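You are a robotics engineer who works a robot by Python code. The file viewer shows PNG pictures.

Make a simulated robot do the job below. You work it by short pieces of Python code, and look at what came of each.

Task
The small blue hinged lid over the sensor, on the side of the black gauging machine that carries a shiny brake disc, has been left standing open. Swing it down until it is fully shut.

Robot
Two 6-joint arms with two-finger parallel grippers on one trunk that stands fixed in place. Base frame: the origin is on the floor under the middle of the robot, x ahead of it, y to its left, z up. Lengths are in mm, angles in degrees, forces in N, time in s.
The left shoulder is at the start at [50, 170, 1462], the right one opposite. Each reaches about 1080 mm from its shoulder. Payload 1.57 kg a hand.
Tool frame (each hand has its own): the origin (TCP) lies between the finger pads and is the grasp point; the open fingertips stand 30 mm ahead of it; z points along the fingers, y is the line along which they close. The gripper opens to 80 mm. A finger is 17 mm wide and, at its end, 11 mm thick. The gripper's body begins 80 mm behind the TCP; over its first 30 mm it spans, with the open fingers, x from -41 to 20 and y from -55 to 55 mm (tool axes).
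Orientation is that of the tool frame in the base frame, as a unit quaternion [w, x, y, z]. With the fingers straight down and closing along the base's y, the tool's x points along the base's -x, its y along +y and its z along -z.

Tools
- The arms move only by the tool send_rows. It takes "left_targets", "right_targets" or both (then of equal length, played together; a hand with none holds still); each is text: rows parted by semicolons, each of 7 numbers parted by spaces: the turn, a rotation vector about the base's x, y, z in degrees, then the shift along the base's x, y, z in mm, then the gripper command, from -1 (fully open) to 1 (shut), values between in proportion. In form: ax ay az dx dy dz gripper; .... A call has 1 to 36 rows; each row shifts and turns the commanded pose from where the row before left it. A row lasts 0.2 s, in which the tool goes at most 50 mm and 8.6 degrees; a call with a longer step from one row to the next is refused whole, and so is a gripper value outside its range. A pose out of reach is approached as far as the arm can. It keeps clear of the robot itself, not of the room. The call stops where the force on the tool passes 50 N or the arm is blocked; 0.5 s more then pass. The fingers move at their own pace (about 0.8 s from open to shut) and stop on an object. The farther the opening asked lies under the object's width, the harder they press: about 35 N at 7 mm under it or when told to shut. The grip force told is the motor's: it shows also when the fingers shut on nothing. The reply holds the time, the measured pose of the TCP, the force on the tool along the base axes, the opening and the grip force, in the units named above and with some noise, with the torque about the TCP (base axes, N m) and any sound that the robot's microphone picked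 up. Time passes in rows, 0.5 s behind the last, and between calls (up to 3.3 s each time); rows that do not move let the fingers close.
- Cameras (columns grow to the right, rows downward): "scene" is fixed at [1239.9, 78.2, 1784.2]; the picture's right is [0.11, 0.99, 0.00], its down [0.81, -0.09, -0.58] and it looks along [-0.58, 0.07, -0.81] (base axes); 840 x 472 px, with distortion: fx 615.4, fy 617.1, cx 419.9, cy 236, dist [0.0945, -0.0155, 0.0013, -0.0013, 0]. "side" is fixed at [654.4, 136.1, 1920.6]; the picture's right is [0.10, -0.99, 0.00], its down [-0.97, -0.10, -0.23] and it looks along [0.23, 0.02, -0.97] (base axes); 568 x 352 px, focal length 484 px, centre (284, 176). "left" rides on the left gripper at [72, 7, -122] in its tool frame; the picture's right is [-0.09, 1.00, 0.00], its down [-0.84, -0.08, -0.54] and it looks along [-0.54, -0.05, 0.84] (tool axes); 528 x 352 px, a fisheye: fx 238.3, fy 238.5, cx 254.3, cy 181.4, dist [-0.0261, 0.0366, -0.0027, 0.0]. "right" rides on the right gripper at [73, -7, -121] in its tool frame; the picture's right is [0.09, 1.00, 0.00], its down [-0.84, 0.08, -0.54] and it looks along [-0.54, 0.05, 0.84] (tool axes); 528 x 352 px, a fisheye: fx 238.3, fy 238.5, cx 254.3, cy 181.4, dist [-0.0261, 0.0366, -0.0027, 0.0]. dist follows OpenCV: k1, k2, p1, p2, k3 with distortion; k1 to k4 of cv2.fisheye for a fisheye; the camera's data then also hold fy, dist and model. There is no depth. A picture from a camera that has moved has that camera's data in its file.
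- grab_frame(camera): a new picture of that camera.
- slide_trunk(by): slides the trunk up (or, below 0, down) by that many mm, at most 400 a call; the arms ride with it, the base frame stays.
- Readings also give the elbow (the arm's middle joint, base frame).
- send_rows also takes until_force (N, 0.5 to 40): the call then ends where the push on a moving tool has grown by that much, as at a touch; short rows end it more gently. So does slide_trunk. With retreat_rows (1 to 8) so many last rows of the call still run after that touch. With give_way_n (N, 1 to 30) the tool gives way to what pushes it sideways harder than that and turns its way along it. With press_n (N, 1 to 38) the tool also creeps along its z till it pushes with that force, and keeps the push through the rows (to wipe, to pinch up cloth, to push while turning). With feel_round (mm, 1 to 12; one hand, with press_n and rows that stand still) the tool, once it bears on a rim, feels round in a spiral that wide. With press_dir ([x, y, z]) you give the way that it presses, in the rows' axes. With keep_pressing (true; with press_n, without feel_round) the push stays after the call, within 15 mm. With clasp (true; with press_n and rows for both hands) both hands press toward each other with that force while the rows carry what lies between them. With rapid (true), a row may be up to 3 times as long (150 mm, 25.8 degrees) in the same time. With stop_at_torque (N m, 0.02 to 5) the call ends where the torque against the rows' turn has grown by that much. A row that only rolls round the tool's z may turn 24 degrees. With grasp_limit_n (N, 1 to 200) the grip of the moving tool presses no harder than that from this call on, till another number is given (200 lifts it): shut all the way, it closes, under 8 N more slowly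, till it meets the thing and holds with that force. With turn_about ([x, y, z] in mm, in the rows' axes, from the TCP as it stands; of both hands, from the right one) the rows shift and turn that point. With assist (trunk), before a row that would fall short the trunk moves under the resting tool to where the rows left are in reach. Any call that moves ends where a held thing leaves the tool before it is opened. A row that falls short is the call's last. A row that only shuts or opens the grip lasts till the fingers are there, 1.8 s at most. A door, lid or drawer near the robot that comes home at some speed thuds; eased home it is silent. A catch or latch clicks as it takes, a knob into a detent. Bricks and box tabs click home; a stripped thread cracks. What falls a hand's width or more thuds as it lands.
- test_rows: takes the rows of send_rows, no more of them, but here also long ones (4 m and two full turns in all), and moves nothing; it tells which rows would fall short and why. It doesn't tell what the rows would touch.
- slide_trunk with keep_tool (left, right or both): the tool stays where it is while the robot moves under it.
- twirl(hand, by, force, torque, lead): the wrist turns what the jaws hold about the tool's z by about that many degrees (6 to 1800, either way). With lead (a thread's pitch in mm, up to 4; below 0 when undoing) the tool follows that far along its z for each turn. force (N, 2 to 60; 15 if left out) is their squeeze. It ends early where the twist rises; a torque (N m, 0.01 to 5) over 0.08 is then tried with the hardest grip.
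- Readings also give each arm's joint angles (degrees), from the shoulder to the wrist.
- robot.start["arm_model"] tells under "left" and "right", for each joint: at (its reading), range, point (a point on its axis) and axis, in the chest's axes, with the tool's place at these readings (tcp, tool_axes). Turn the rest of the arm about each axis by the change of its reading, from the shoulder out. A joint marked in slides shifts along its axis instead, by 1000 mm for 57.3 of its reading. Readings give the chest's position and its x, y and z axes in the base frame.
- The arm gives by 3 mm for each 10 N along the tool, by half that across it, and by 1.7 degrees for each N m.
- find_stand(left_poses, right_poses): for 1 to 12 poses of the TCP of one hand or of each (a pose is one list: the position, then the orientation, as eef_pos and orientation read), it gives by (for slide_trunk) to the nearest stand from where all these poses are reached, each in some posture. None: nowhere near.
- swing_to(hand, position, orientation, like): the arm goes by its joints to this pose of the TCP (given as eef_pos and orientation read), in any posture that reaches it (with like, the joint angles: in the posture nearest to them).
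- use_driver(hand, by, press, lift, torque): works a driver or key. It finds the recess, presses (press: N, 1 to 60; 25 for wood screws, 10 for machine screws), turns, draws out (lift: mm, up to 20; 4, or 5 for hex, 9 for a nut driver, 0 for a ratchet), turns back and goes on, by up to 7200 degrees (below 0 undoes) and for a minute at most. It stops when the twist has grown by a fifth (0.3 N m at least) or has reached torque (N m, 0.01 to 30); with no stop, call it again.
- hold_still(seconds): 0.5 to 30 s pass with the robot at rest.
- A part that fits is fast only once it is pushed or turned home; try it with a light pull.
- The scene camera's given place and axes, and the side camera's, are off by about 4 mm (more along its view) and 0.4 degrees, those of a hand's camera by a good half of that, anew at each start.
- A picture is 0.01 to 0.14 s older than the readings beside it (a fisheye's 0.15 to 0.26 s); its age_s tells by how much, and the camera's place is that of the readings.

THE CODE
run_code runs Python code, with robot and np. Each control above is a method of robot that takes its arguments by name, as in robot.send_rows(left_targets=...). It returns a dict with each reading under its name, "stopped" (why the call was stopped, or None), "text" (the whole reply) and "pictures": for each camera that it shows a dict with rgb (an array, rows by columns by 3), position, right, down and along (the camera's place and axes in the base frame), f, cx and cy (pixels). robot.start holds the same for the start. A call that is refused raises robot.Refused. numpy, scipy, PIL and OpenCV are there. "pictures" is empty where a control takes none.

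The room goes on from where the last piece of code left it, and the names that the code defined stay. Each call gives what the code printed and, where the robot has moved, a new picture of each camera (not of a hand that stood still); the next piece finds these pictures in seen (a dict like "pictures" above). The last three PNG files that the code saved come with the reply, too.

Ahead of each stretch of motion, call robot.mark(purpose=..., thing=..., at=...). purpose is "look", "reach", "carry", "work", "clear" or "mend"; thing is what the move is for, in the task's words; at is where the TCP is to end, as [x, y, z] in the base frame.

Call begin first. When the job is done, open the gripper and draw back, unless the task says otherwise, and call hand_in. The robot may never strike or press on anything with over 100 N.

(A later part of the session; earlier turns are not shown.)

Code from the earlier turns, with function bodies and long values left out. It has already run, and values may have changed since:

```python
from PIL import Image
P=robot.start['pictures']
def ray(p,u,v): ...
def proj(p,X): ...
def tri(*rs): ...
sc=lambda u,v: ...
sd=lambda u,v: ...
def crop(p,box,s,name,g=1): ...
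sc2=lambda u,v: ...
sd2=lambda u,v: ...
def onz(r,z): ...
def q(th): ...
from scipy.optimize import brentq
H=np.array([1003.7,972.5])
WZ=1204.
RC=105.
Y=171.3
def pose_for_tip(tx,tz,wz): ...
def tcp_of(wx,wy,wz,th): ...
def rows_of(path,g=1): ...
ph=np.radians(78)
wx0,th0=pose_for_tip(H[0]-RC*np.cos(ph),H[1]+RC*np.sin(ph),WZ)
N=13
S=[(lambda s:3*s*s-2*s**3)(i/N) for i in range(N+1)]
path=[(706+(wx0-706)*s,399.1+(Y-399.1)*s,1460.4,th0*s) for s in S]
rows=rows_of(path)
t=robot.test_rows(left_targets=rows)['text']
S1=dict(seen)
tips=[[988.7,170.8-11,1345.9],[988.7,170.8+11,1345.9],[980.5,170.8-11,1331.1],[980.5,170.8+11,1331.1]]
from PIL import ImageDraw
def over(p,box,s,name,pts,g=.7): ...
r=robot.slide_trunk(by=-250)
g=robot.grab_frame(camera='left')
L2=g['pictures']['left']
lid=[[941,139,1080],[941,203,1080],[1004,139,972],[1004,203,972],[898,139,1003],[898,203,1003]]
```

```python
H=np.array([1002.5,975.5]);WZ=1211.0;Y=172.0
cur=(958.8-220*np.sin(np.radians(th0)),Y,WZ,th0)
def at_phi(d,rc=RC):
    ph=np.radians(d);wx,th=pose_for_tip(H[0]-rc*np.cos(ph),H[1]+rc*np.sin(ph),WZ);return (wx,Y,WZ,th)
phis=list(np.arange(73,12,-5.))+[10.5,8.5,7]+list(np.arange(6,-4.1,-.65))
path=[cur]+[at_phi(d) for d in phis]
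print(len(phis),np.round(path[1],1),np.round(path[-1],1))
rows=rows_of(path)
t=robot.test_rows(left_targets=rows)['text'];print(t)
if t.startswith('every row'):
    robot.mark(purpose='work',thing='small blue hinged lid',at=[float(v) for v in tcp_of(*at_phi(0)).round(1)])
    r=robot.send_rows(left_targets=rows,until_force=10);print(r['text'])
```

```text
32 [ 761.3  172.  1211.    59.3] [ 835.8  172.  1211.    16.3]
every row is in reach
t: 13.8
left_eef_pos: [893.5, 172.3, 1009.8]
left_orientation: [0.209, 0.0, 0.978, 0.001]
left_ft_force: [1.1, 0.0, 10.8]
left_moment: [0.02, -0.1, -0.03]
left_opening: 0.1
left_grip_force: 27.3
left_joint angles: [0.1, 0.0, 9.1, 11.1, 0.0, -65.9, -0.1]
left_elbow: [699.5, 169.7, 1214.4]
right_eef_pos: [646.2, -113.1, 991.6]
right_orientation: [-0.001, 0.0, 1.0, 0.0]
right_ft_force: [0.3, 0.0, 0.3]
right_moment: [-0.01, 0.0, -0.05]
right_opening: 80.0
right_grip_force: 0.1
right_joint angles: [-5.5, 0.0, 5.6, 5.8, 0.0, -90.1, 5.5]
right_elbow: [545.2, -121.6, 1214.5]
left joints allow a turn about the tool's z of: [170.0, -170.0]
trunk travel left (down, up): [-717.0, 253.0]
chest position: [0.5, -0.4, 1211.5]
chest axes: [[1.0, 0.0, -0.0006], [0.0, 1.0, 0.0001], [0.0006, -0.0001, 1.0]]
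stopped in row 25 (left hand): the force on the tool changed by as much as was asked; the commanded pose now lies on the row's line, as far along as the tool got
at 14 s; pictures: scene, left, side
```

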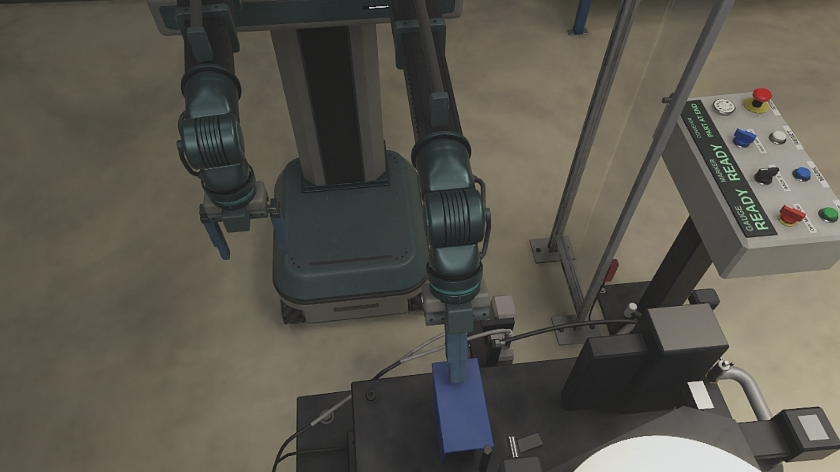

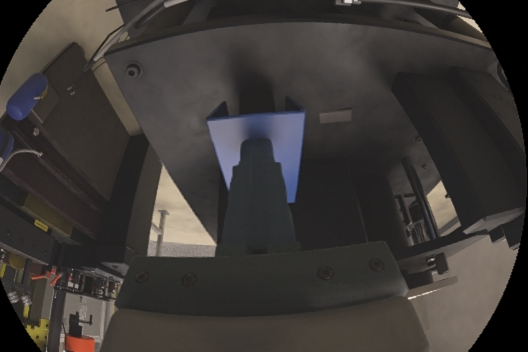

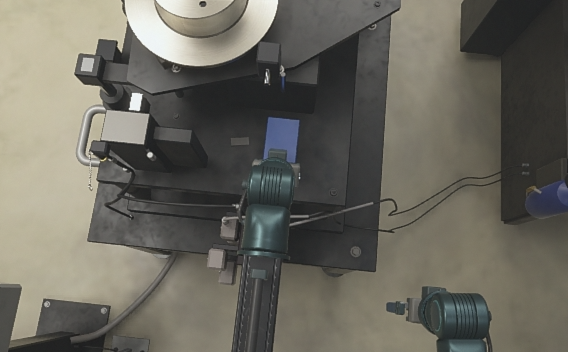

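```python
S3=dict(seen)
def lidpts(d,hx=1003.7,hz=972.5):
    ph=np.radians(d);u=np.array([-np.cos(ph),0,np.sin(ph)]);n=np.array([-np.sin(ph),0,-np.cos(ph)])
    return [np.array([hx,y,hz])+a*u+b*n for y in (139.1,203.4) for a,b in((0,0),(124,0),(80,75.7))]
over(S3['scene'],(400,330,560,472),6,'a.png',lidpts(0),1)
over(S3['left'],(180,60,340,220),6,'b.png',lidpts(0,1002.5,975.5),.6)
over(S3['side'],(230,90,330,190),10,'c.png',lidpts(0),1)
```

```text
at 14 s; pictures: a.png, b.png, c.png
```

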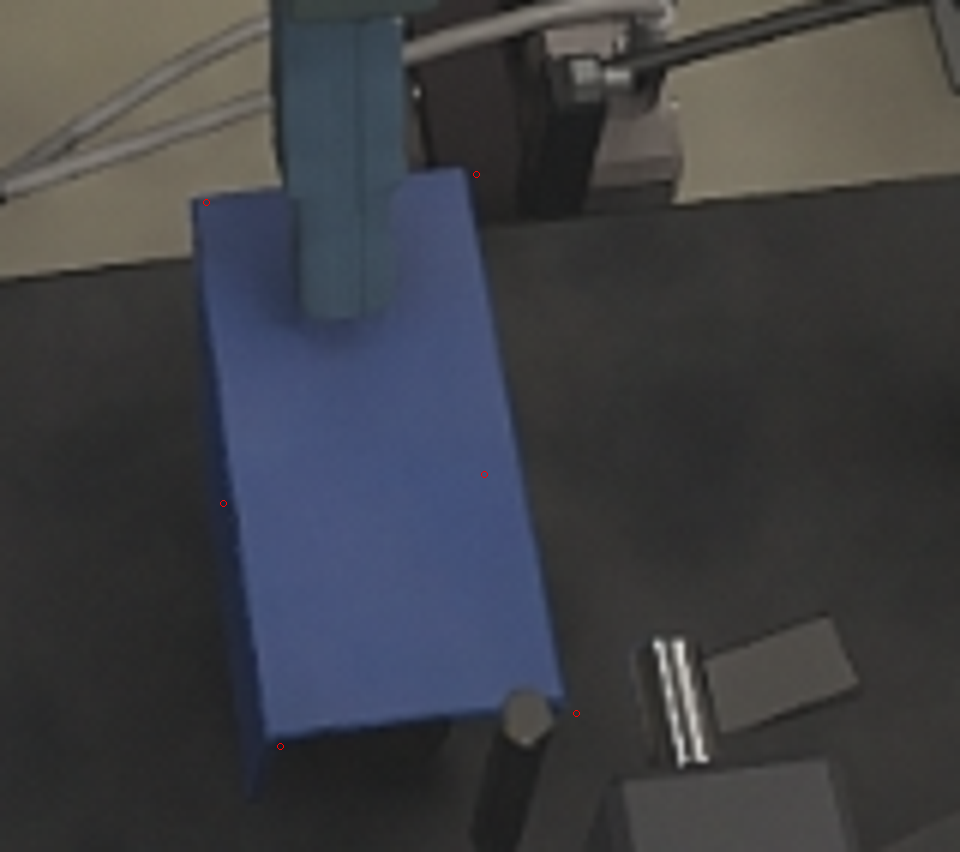

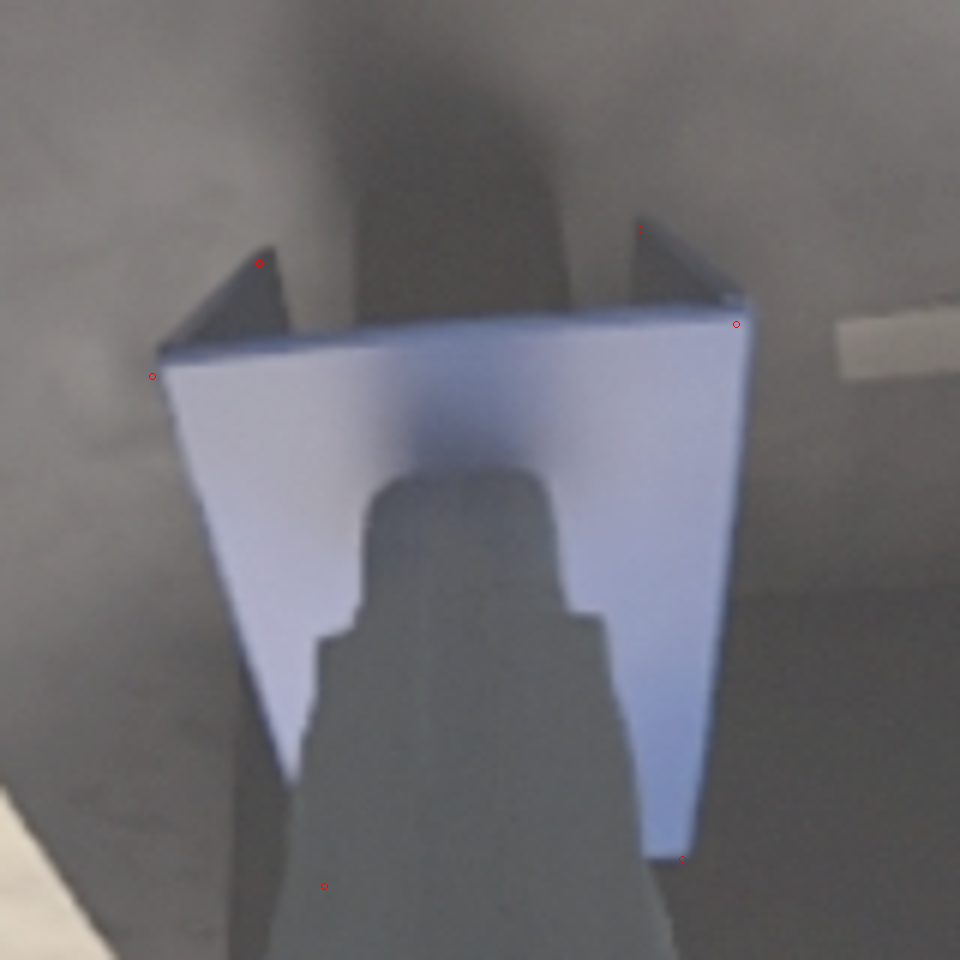

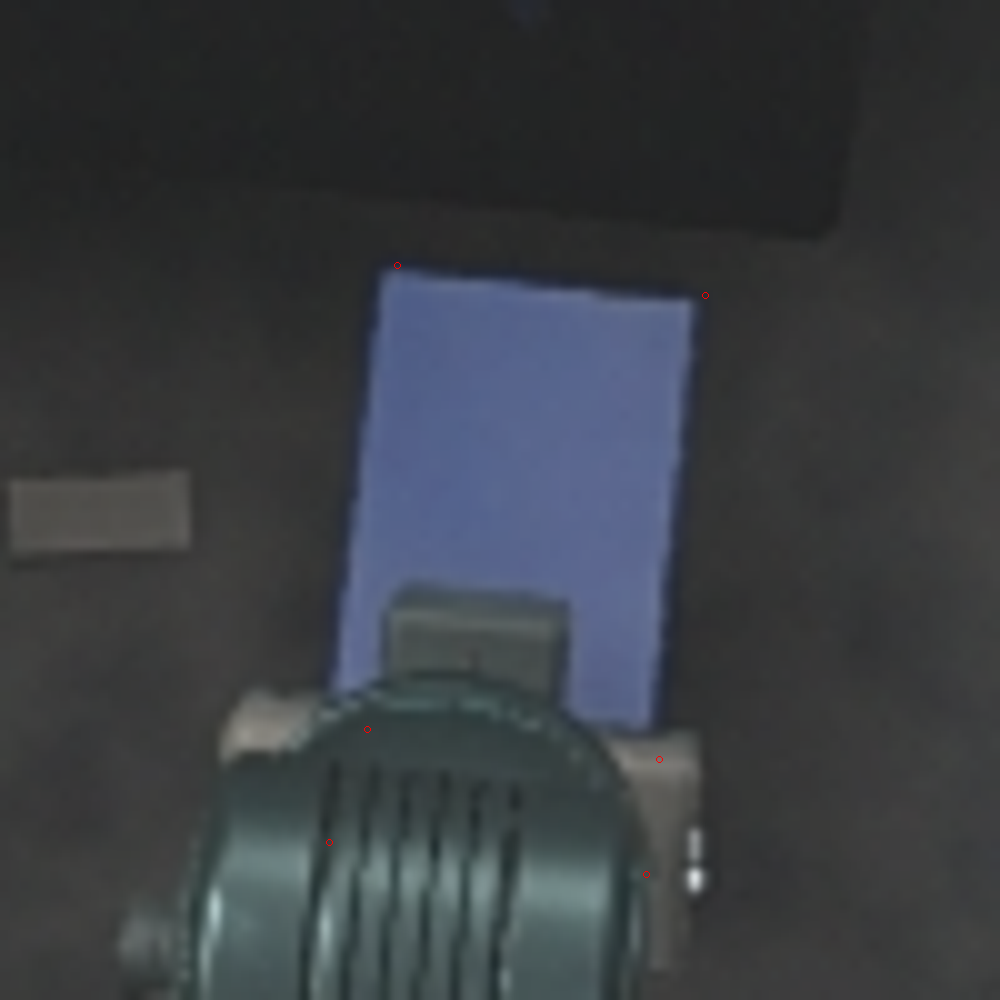

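```python
thc=2*np.degrees(np.arctan2(0.209,0.978));WZc=1009.8+220*np.cos(np.radians(thc))
cur=(893.5-220*np.sin(np.radians(thc)),Y,WZc,thc)
t=np.radians(thc);p0=np.array([cur[0]+250*np.sin(t)-8.5*np.cos(t),WZc-250*np.cos(t)-8.5*np.sin(t)])
p1=p0+[0,55];p2=p0+[-95,75]
N=9;path=[cur]
for i in range(1,N+1):
    s=i/N;s=3*s*s-2*s**3
    p=(1-s)**2*p0+2*s*(1-s)*p1+s*s*p2
    wx,th=pose_for_tip(p[0],p[1],WZc);path.append((wx,Y,WZc,th))
rows=rows_of(path[:4],1)+";"+rows_of(path[3:],-1)
tt=robot.test_rows(left_targets=rows)['text'];print(tt)
if tt.startswith('every row'):
    robot.mark(purpose='clear',thing='small blue hinged lid',at=[float(v) for v in tcp_of(*path[-1]).round(1)])
    r=robot.send_rows(left_targets=rows);print(r['text'])
    A=robot.grab_frame(camera='scene')['pictures']['scene'];B=robot.grab_frame(camera='side')['pictures']['side']
    over(A,(400,330,560,472),6,'a.png',lidpts(0),1)
    over(B,(230,90,330,190),10,'b.png',lidpts(0),1)
```

```text
every row is in reach
t: 16.2
left_eef_pos: [781.7, 172.8, 1078.1]
left_orientation: [0.444, -0.001, 0.896, -0.001]
left_ft_force: [0.6, 0.7, 0.7]
left_moment: [-0.03, 0.03, -0.01]
left_opening: 79.3
left_grip_force: 0.2
left_joint angles: [0.2, 0.0, 3.5, 5.4, 0.3, -37.2, -0.3]
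left_elbow: [504.3, 171.2, 1213.9]
right_eef_pos: [646.5, -112.8, 991.1]
right_orientation: [-0.001, 0.0, 1.0, 0.0]
right_ft_force: [-1.0, 0.5, 0.2]
right_moment: [-0.01, -0.02, 0.0]
right_opening: 80.0
right_grip_force: 0.0
right_joint angles: [-5.5, 0.0, 5.6, 5.7, 0.0, -90.0, 5.5]
right_elbow: [545.2, -121.6, 1214.5]
left joints allow a turn about the tool's z of: [170.0, -170.0]
trunk travel left (down, up): [-717.0, 253.0]
chest position: [1.0, 1.6, 1211.2]
chest axes: [[1.0, 0.0, -0.0013], [0.0, 1.0, -0.0001], [0.0013, 0.0001, 1.0]]
at 16 s; pictures: scene, left, side, a.png, b.png
```

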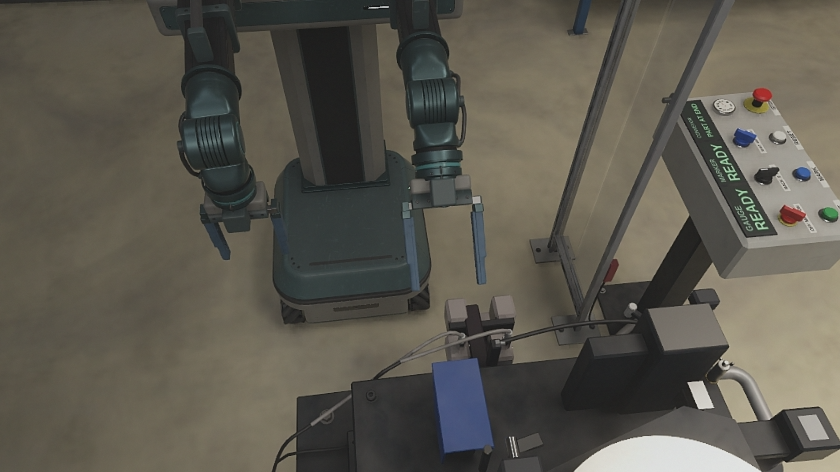

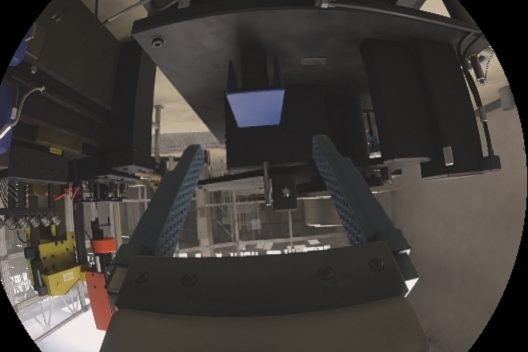

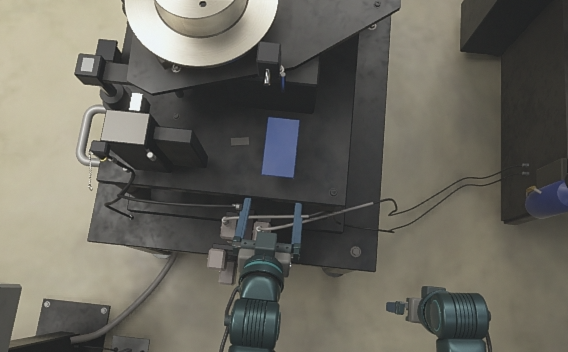

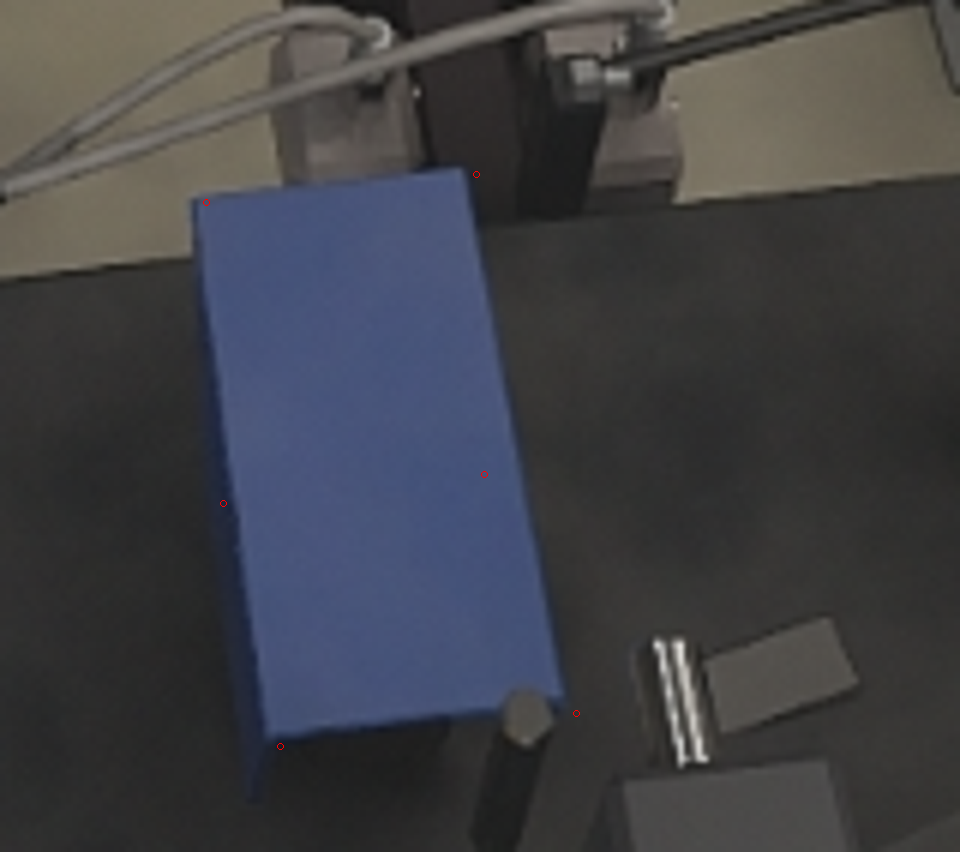

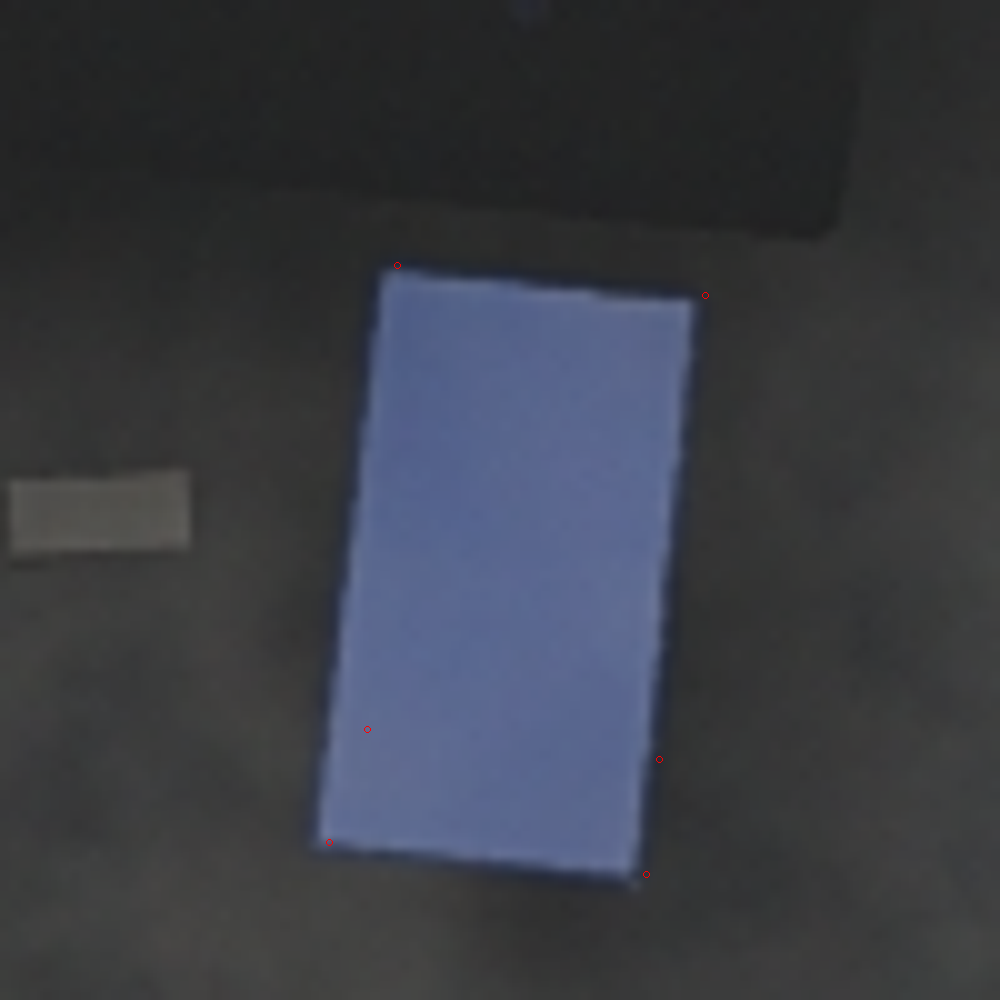

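```python
for n,a,b in [('free -y',(194,200),(636,880)),('free +y',(465,168),(317,846)),('hinge -y',(268,738),(694,300)),('hinge +y',(565,703),(384,270))]:
    X,e=tri(sc(*a),sd(*b));print(n,X.round(1),e)
```

```text
free -y [878.4 138.7 971.2] [2.3, 2.3]
free +y [878.2 203.3 972.9] [2.3, 2.3]
hinge -y [1002.  139.  973.] [2.2, 2.2]
hinge +y [1001.8  203.6  973. ] [2.3, 2.3]
at 16 s; pictures: none, as the robot has not moved
```

Request:
hand_in()

```text
Handed in.
```

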